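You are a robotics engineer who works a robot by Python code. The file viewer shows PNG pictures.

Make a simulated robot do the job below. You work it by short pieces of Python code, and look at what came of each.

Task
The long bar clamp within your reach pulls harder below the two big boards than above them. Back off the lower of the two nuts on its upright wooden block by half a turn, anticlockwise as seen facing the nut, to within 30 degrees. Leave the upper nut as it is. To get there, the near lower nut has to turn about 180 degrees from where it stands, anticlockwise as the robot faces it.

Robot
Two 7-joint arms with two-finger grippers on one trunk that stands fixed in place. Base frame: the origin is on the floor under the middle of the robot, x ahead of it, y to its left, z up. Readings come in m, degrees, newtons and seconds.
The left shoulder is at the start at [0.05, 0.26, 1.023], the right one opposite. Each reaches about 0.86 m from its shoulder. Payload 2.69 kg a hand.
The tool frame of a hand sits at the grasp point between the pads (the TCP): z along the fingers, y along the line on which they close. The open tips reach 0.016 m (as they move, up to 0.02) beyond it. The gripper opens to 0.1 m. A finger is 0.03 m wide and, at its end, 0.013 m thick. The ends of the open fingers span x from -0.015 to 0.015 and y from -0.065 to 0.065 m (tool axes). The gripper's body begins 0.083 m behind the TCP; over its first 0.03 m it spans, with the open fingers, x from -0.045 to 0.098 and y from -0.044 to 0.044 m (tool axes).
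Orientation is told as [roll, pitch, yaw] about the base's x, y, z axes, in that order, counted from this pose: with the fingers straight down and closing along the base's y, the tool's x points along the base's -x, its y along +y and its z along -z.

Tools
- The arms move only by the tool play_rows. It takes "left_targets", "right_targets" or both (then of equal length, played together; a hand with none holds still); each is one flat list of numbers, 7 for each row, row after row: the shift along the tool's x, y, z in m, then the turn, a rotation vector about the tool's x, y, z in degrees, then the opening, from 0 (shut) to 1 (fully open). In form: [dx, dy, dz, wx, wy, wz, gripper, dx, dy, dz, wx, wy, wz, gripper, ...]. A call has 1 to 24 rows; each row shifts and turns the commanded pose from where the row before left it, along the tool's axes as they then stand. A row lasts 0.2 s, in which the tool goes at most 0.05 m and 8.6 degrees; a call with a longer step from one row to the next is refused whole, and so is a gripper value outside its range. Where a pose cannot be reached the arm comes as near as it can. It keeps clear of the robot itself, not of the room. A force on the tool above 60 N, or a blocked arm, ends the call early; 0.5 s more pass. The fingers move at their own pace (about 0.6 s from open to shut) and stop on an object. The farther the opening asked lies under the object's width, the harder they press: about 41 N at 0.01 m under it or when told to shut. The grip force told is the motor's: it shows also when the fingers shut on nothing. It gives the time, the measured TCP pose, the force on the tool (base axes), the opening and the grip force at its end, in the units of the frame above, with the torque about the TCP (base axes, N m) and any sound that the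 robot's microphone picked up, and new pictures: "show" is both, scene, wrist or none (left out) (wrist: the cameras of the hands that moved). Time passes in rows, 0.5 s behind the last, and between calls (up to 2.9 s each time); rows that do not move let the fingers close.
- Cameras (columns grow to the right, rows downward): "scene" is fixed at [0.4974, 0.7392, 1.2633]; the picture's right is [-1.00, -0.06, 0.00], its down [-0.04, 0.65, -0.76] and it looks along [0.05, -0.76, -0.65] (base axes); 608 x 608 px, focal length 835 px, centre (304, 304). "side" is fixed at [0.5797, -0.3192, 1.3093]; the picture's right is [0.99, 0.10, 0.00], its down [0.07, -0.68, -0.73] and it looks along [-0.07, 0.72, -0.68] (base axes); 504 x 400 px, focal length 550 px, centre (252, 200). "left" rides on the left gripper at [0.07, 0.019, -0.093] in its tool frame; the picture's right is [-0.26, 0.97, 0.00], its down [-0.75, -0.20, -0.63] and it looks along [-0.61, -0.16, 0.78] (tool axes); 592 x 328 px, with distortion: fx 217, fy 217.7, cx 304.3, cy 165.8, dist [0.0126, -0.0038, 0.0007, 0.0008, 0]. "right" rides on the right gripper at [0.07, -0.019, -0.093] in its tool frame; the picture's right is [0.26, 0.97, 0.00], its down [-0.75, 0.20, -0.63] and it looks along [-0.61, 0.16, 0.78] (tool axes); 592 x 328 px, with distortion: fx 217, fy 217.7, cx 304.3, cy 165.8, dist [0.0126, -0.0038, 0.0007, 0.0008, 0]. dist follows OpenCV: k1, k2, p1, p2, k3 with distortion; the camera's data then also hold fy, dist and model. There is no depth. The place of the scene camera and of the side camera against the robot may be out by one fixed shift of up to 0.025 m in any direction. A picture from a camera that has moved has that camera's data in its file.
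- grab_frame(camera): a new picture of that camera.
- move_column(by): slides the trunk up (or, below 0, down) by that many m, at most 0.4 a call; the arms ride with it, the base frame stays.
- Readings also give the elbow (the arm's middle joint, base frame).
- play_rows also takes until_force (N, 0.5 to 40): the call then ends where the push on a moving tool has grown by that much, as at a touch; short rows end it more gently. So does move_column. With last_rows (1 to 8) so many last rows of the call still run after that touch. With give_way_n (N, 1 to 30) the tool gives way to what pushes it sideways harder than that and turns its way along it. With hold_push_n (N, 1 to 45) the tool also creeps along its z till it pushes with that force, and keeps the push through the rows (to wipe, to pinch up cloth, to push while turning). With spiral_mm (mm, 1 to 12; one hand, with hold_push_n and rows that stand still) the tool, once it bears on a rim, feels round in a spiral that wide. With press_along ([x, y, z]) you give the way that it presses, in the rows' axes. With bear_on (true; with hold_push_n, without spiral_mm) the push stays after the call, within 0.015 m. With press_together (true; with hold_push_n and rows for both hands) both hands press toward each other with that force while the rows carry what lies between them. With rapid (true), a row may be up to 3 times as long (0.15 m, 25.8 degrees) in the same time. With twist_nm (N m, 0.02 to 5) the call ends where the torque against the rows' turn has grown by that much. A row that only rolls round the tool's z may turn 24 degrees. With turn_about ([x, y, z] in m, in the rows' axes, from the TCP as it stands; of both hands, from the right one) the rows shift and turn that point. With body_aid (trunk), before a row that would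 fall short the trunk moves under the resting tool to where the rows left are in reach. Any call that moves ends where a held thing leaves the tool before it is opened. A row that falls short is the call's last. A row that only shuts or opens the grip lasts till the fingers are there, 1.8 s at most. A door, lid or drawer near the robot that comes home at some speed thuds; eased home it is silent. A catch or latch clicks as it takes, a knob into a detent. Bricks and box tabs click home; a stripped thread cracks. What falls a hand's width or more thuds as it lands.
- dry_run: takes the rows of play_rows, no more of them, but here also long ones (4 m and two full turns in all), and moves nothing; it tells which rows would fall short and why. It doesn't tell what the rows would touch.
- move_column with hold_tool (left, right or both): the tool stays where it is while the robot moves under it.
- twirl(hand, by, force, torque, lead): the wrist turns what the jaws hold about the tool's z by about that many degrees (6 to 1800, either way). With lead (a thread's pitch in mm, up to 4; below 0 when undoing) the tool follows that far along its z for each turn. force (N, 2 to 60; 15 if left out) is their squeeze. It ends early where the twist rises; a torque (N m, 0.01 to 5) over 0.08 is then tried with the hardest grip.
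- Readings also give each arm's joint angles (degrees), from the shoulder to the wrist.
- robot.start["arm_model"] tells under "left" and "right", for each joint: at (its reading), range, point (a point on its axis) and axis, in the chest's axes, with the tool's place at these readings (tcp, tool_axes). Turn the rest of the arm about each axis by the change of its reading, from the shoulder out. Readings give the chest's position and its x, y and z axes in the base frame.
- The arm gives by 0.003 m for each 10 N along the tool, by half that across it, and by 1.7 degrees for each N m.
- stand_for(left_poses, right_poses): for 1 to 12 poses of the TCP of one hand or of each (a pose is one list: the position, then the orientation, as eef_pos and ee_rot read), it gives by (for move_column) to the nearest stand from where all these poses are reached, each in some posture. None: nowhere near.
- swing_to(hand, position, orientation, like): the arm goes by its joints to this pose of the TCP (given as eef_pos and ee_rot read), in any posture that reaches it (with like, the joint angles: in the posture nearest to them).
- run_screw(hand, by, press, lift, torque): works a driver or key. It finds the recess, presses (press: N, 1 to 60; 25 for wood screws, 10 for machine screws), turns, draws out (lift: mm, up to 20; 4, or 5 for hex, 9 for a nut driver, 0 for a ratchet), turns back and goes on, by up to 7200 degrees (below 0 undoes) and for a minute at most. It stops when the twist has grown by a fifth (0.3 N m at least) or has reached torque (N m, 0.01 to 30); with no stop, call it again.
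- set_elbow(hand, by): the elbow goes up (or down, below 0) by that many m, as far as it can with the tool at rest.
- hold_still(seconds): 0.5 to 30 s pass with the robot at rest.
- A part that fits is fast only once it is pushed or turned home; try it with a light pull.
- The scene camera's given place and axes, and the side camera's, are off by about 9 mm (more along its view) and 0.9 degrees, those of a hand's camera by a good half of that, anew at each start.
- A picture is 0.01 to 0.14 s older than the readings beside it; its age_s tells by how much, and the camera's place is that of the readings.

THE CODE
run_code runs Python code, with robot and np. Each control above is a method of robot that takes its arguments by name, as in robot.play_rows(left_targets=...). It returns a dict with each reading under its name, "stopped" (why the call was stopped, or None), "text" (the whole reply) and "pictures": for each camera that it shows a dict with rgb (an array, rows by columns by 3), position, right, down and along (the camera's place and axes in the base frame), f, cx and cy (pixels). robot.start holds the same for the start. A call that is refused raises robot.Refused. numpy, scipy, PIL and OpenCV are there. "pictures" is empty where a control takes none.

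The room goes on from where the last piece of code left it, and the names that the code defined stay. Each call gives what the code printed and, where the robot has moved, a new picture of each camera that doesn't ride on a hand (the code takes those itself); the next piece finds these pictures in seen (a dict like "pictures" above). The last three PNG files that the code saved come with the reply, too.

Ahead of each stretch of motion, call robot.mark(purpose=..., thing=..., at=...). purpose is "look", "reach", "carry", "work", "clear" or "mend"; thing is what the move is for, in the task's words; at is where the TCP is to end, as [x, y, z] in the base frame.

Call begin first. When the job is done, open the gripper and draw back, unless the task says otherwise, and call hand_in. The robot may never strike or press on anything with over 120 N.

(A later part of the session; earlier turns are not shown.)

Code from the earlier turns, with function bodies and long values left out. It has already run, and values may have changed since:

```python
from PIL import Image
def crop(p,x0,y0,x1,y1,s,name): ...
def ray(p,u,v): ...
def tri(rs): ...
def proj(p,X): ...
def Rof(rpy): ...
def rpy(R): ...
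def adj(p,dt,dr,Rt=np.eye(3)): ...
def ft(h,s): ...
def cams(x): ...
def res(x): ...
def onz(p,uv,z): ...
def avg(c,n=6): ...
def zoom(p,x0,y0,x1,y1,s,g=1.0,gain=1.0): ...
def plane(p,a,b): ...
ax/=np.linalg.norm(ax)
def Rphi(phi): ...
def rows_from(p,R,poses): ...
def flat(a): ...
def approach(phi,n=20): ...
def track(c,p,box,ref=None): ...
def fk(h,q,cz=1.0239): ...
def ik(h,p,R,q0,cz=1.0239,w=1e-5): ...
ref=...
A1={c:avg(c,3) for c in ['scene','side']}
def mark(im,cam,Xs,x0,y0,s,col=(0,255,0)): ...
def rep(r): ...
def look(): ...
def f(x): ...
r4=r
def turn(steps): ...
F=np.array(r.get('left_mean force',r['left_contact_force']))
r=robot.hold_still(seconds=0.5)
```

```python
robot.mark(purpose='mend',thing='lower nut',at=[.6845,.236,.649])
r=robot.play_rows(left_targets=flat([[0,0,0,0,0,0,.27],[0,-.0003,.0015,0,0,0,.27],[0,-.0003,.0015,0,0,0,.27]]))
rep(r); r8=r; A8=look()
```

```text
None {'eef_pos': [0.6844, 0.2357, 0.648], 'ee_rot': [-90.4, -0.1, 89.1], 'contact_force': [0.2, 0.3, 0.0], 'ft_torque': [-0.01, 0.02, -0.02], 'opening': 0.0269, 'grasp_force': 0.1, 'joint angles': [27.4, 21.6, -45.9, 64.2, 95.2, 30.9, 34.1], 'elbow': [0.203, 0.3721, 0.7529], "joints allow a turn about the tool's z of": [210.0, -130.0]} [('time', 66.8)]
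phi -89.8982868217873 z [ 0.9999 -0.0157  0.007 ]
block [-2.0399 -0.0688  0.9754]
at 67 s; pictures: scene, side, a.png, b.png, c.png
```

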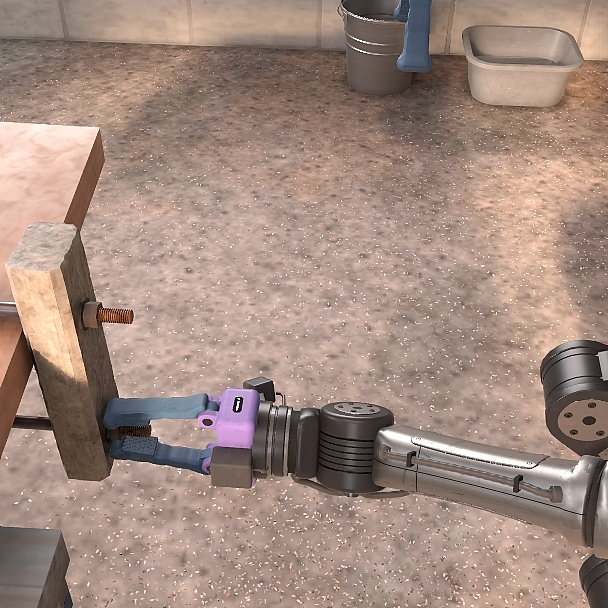

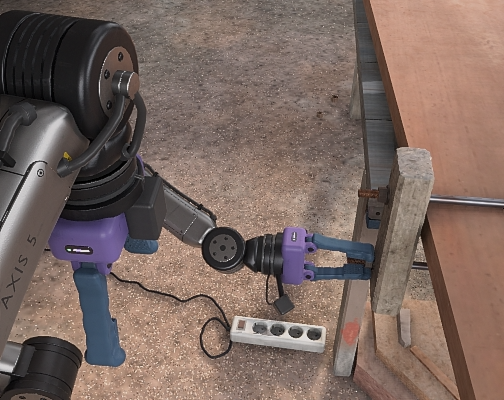

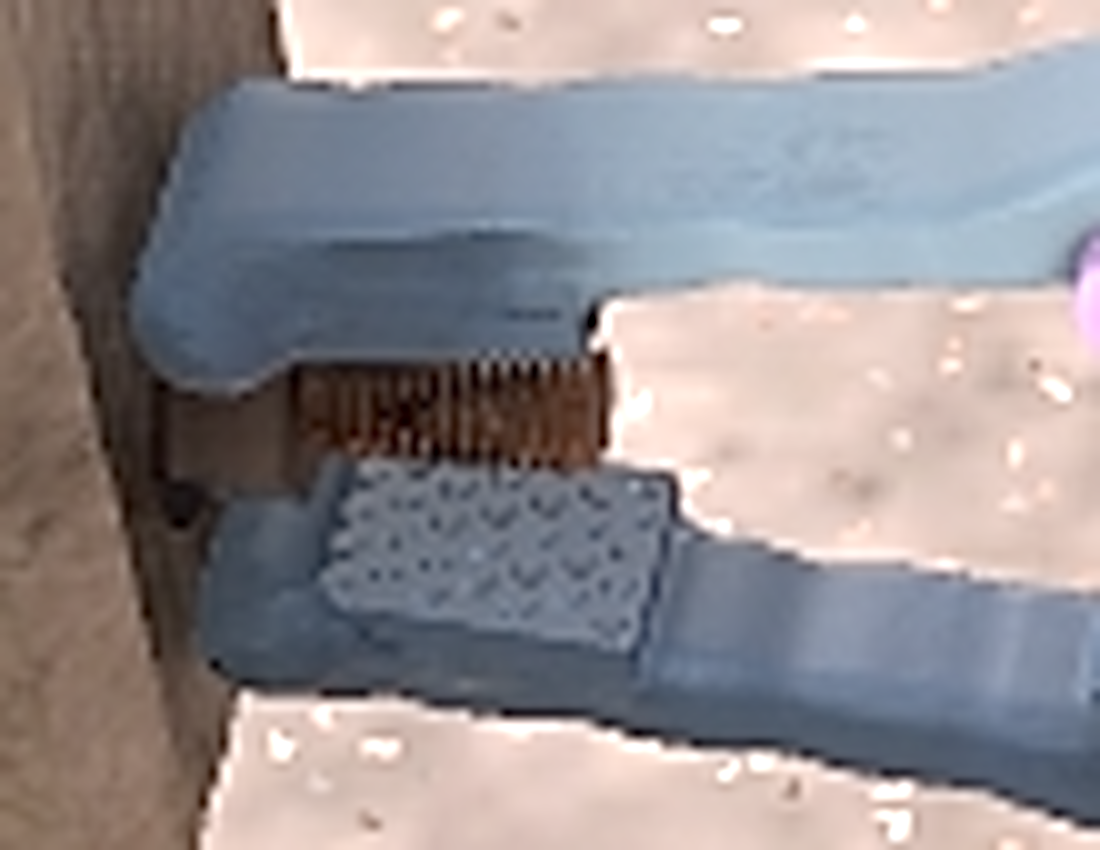

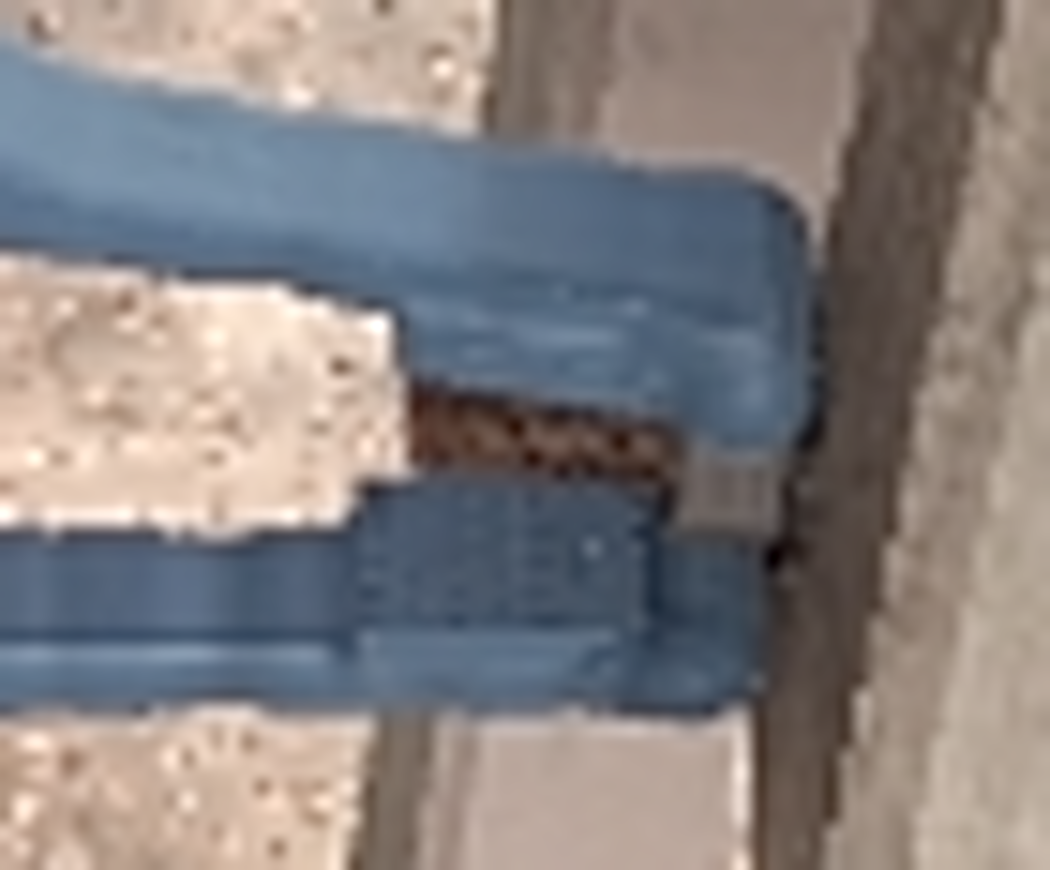

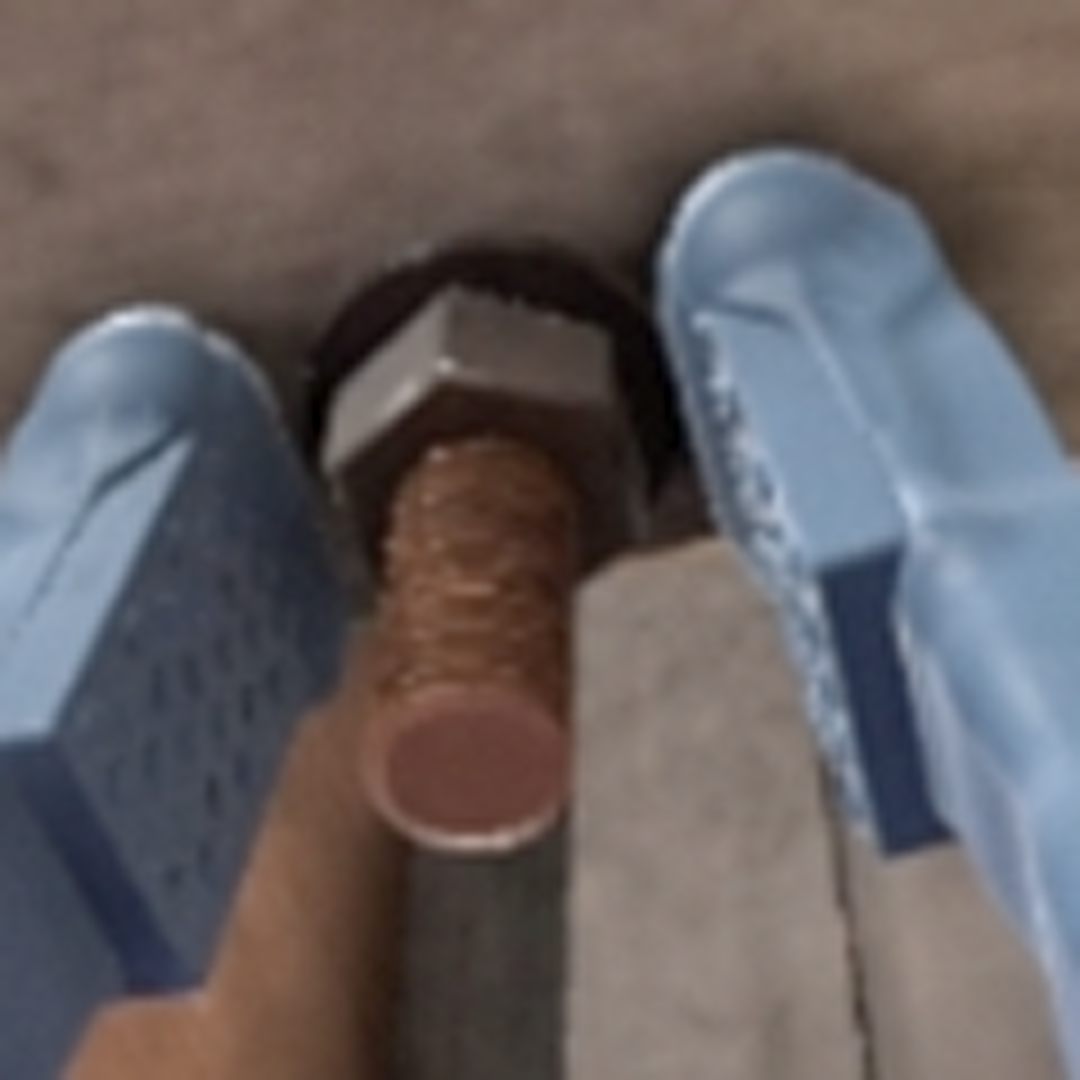

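```python
robot.mark(purpose='work',thing='lower nut',at=[.685,.236,.649])
g=.13
rows=[[0,-.0007,.0005,0,0,0,.21],[0,0,0,0,0,0,g],[0,0,0,0,0,0,g]]+[[0,0,0,0,0,-a,g] for a in [5,9,10,10,10,10,10,6]]
r=robot.play_rows(left_targets=flat(rows),twist_nm=1.5,show='wrist')
rep(r); r9=r
if r['stopped'] is None:
    robot.mark(purpose='clear',thing='lower nut',at=r['left_eef_pos'])
    r=robot.play_rows(left_targets=flat([[0,0,0,0,0,0,.32]])); rep(r)
A9=look()
Image.fromarray(np.hstack([zoom(r9['pictures']['left'],240,90,360,210,6,.8,1.8),zoom(A9['left'],240,90,360,210,6,.8,1.8)])).save('c.png')
```

```text
None {'eef_pos': [0.6841, 0.2351, 0.6506], 'ee_rot': [-90.9, 70.1, 88.1], 'contact_force': [-0.8, 0.2, 1.9], 'ft_torque': [-0.02, 0.0, -0.02], 'opening': 0.0191, 'grasp_force': 20.5, 'joint angles': [25.8, 20.1, -41.6, 64.4, 92.4, 28.4, 103.5], 'elbow': [0.201, 0.361, 0.7486], "joints allow a turn about the tool's z of": [280.0, -60.0]} [('time', 69.8)]
phi -160.10198811735538 z [ 0.9998 -0.0184  0.0053]
None {'eef_pos': [0.6856, 0.2353, 0.6484], 'ee_rot': [-90.8, 70.2, 88.1], 'contact_force': [-0.1, 0.5, -0.1], 'mean force': [-0.3, 0.24, 1.03], 'ft_torque': [0.01, 0.02, -0.01], 'opening': 0.0318, 'grasp_force': 0.1, 'joint angles': [26.4, 20.7, -43.2, 64.3, 93.6, 29.3, 103.8], 'elbow': [0.2052, 0.3649, 0.7488], "joints allow a turn about the tool's z of": [280.0, -60.0]} [('time', 70.5)]
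phi -160.20181222004703 z [ 0.9998 -0.02    0.0047]
block [-2.0394 -0.0699  0.9755]
at 71 s; pictures: scene, side, a.png, b.png, c.png
```

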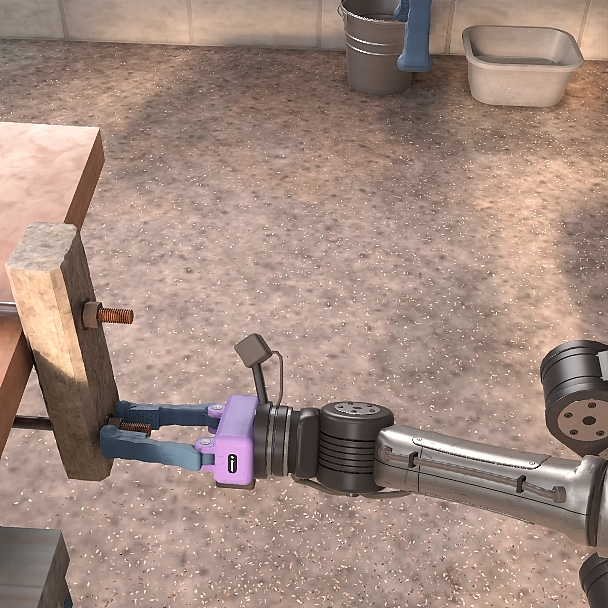

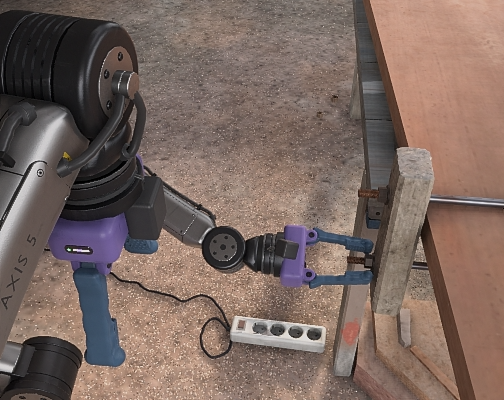

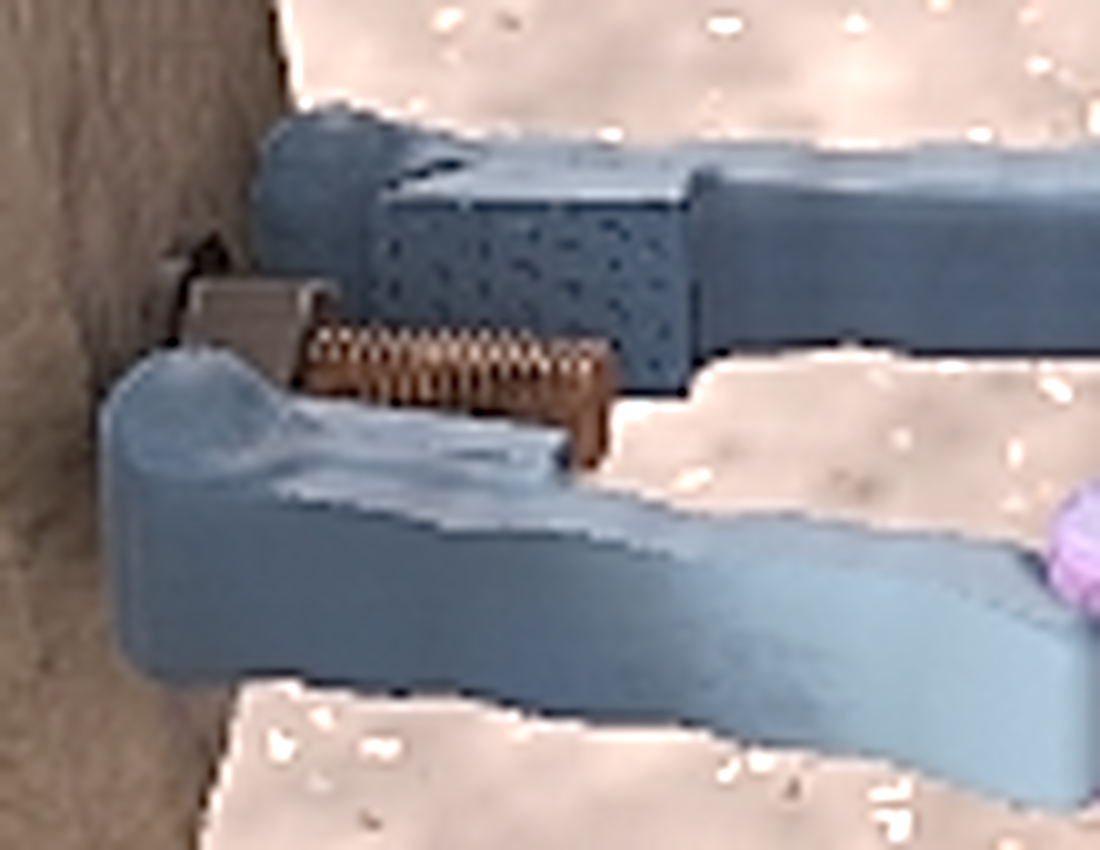

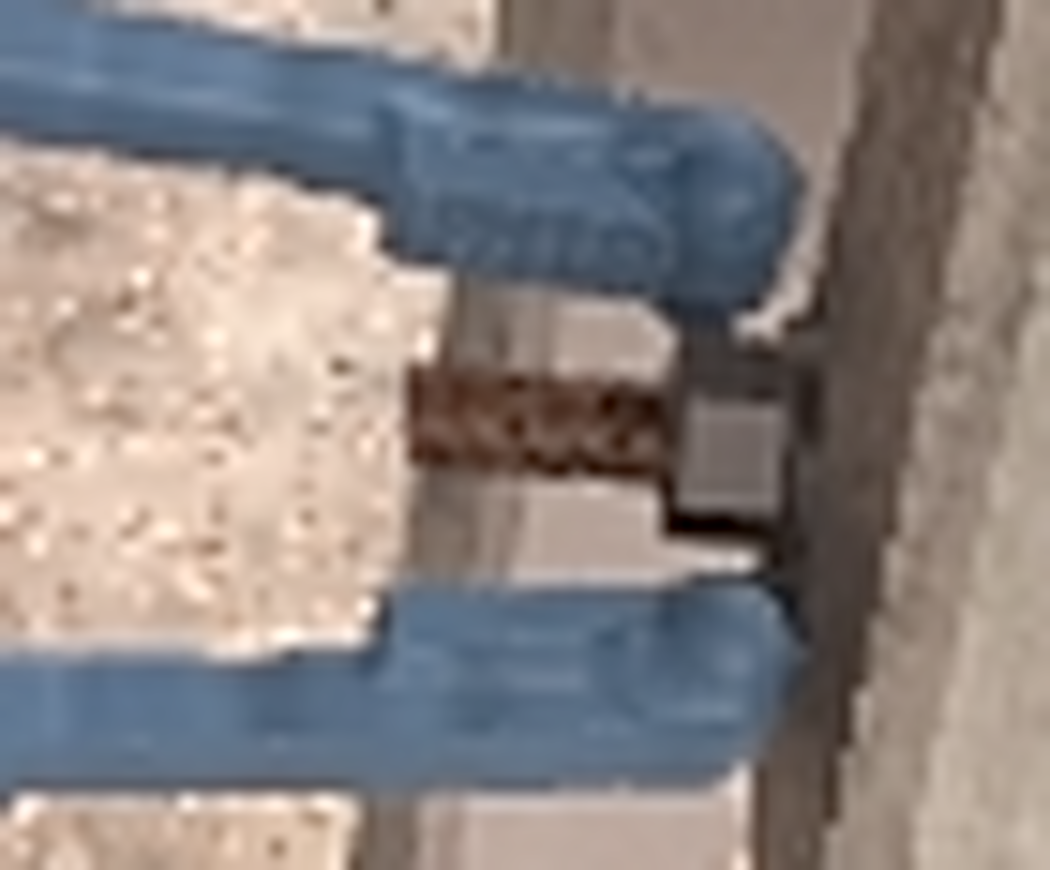

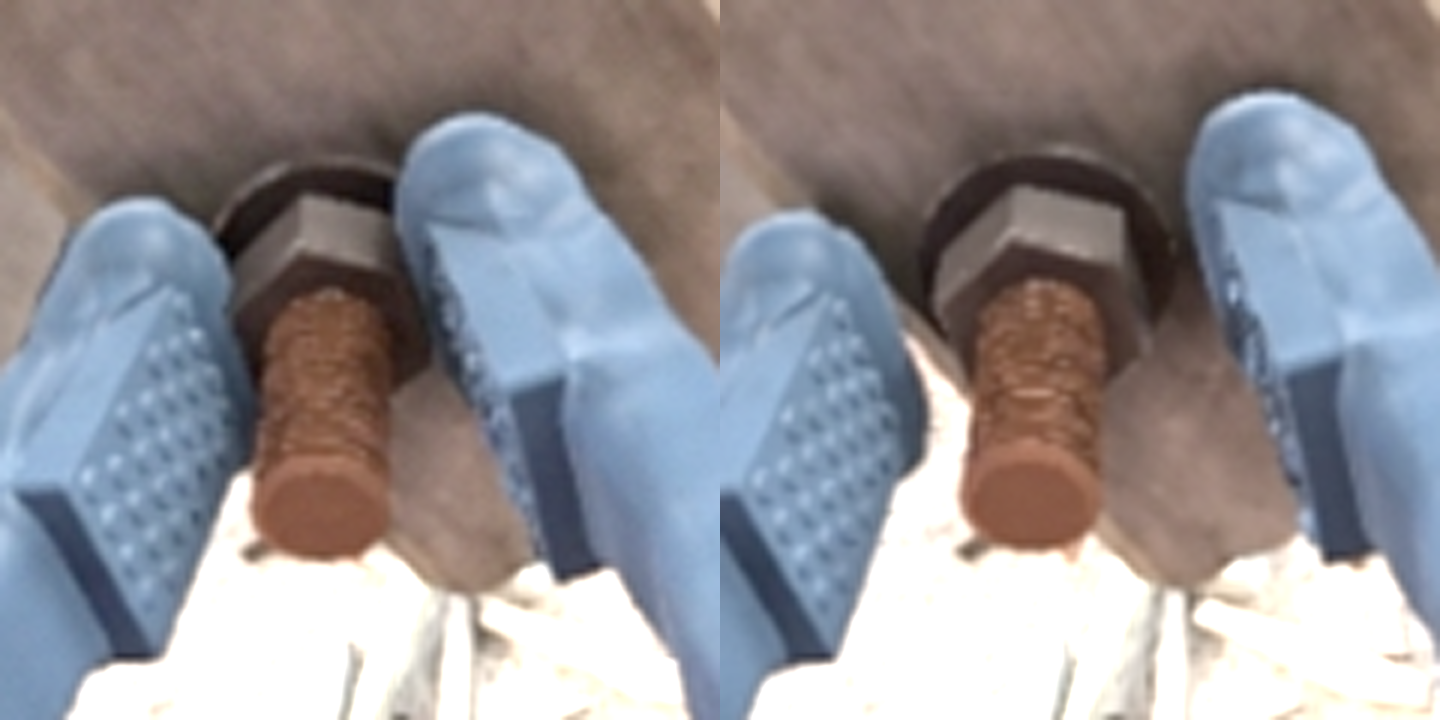

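```python
robot.mark(purpose='clear',thing='lower nut',at=flat(np.array(r['left_eef_pos'])-ax*.12))
r=robot.play_rows(left_targets=flat([[0,0,-d,0,0,0,g] for d,g in zip([.008,.018,.026,.028,.025,.015],[.4,.55,.7,.85,1,1])])); rep(r)
A10={c:avg(c,3) for c in ['scene','side','left']}
print('block',track('scene',A10['scene'],(20,235,90,400),ref['scene']),'board',track('scene',A10['scene'],(60,115,115,175)))
print('tip',track('scene',A10['scene'],(145,426,155,438),A1['scene']),'nut',track('scene',A10['scene'],(110,420,124,438),A1['scene']))
Image.fromarray(np.vstack([zoom(A['scene'],98,410,162,448,16,.8,1.5) for A in (A1,A10)])).save('a.png')
Image.fromarray(np.vstack([zoom(A['scene'],74,295,138,335,16,.8,1.2) for A in (A1,A10)])).save('b.png')
Image.fromarray(zoom(A10['left'],0,0,592,328,2)).save('c.png')
```

```text
None {'eef_pos': [0.5653, 0.2377, 0.6489], 'ee_rot': [-90.8, 69.9, 88.1], 'contact_force': [0.3, 0.7, 0.6], 'ft_torque': [0.0, -0.01, 0.03], 'opening': 0.1003, 'grasp_force': 0.0, 'joint angles': [7.2, 29.5, -39.9, 90.2, 99.6, 35.9, 91.8], 'elbow': [0.1026, 0.4108, 0.7325], "joints allow a turn about the tool's z of": [270.0, -80.0]} [('time', 72.1)]
phi -159.9018418342654 z [ 0.9998 -0.02    0.0048]
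block [-2.0388 -0.0763  0.9755] board [-1.1452 -0.2678  0.9712]
tip [-1.7926 -0.7467  0.8598] nut [-0.9473 -0.0775  0.6546]
at 72 s; pictures: scene, side, a.png, b.png, c.png
```

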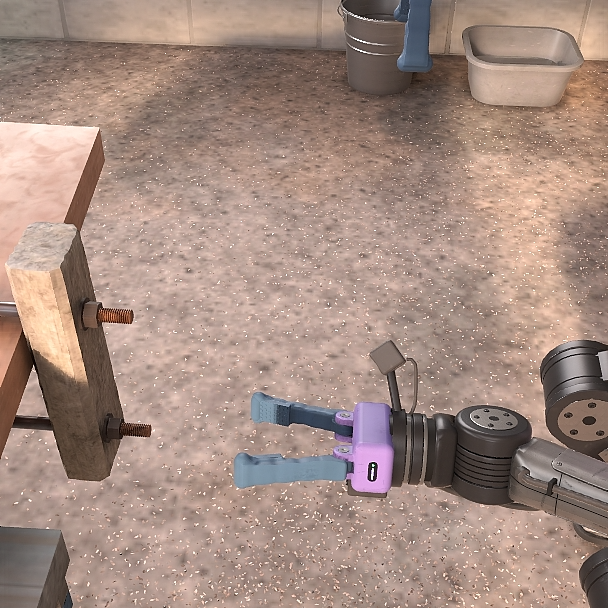

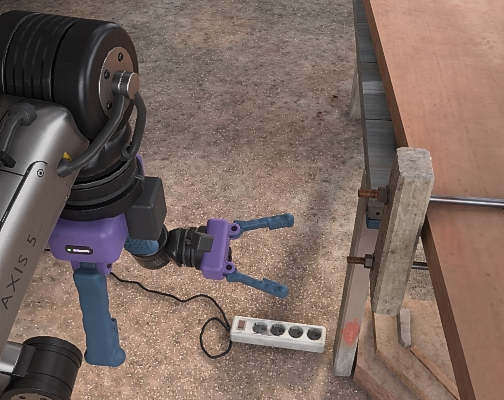

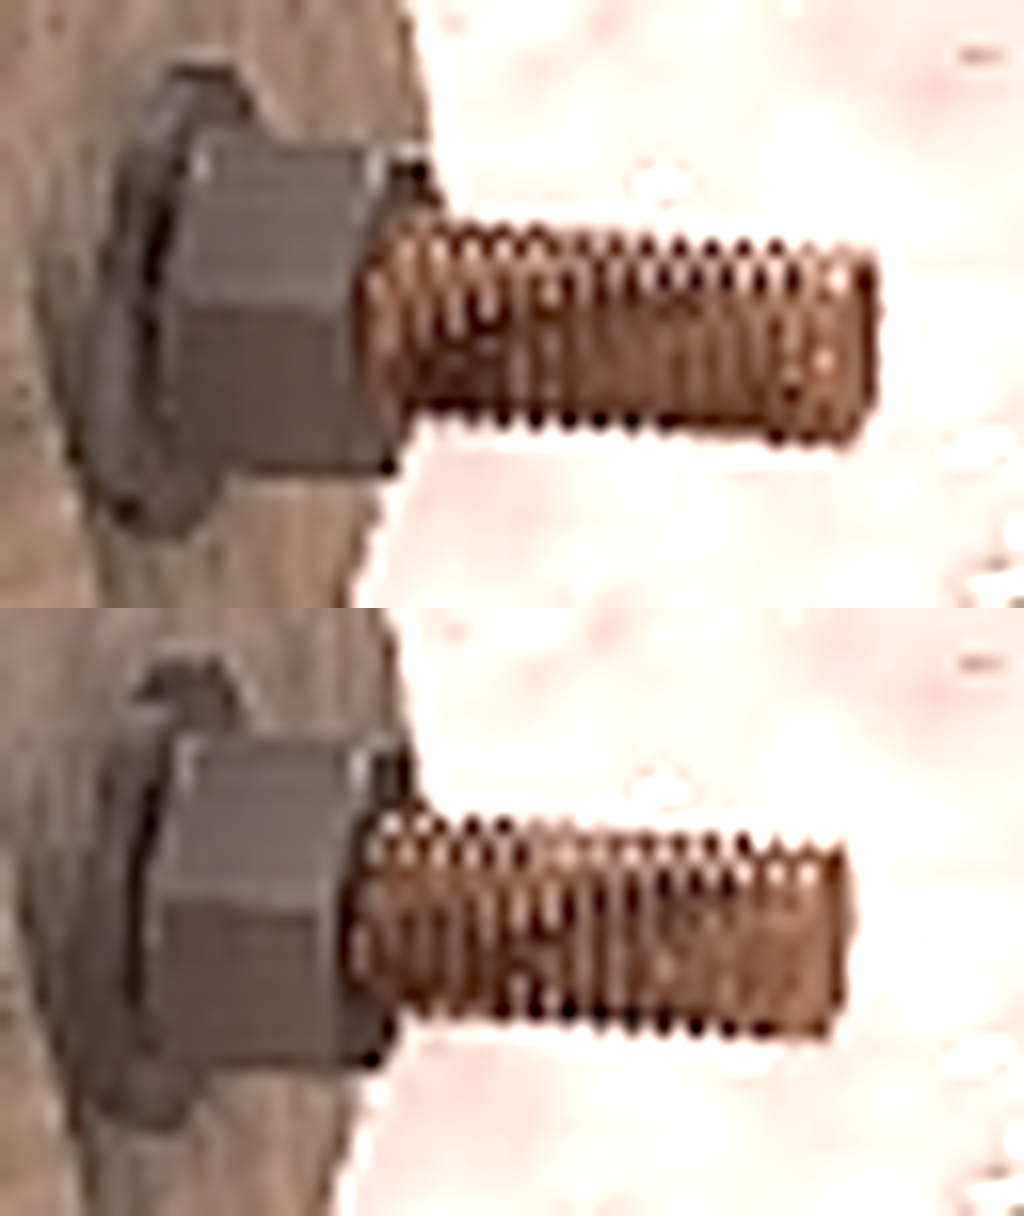

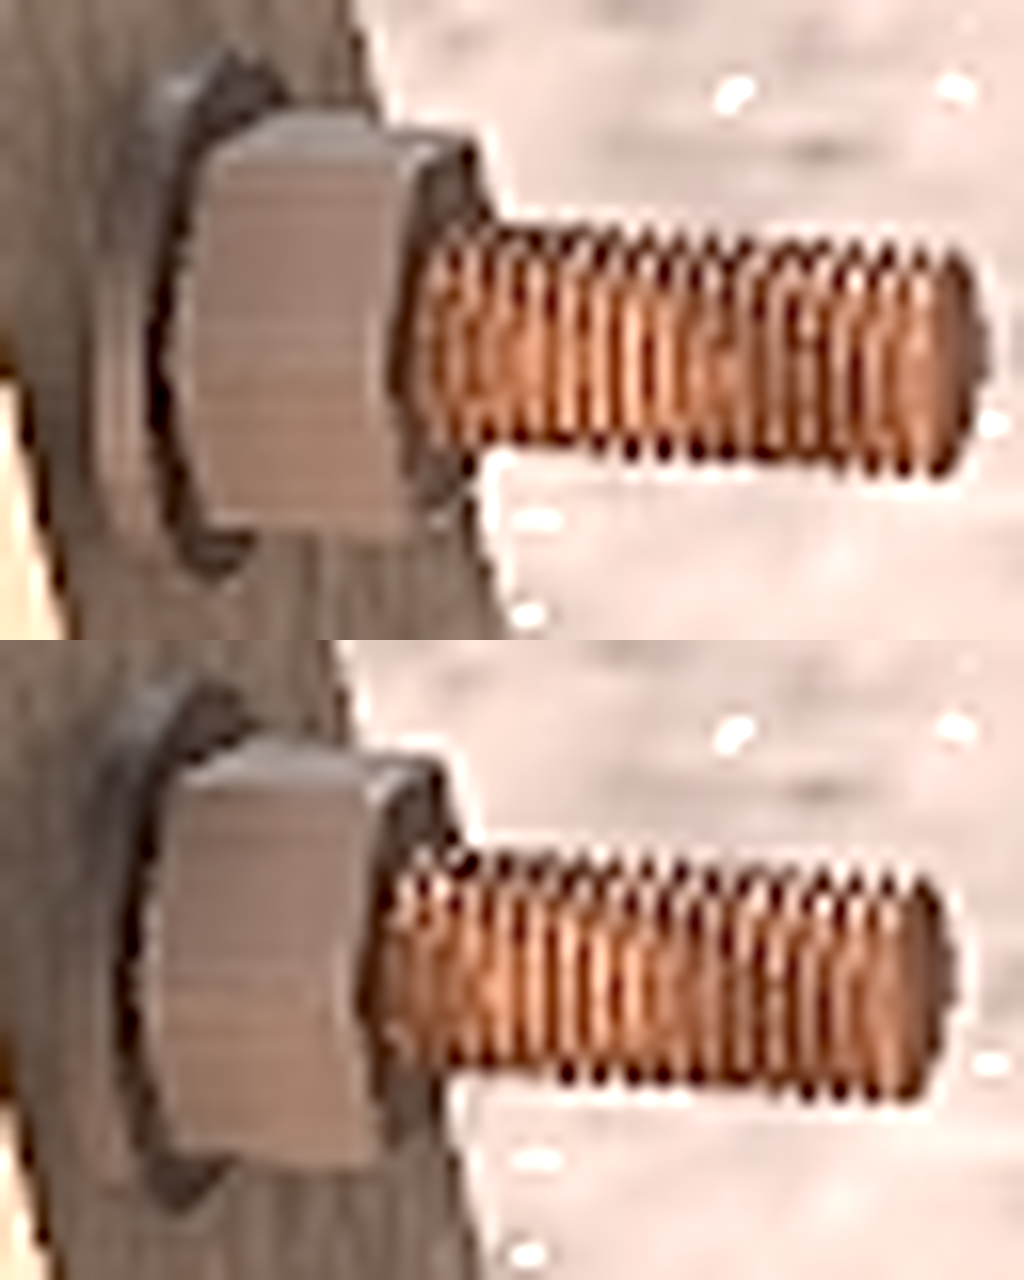

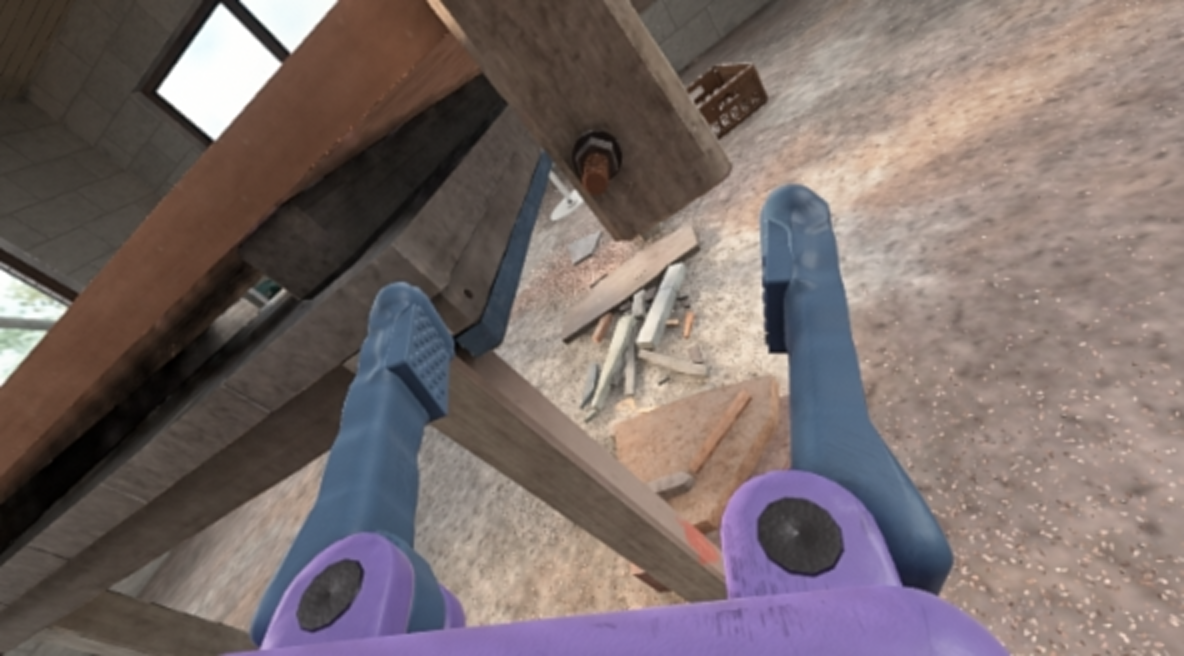

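Request:
hand_in()

```text
Handed in.
```

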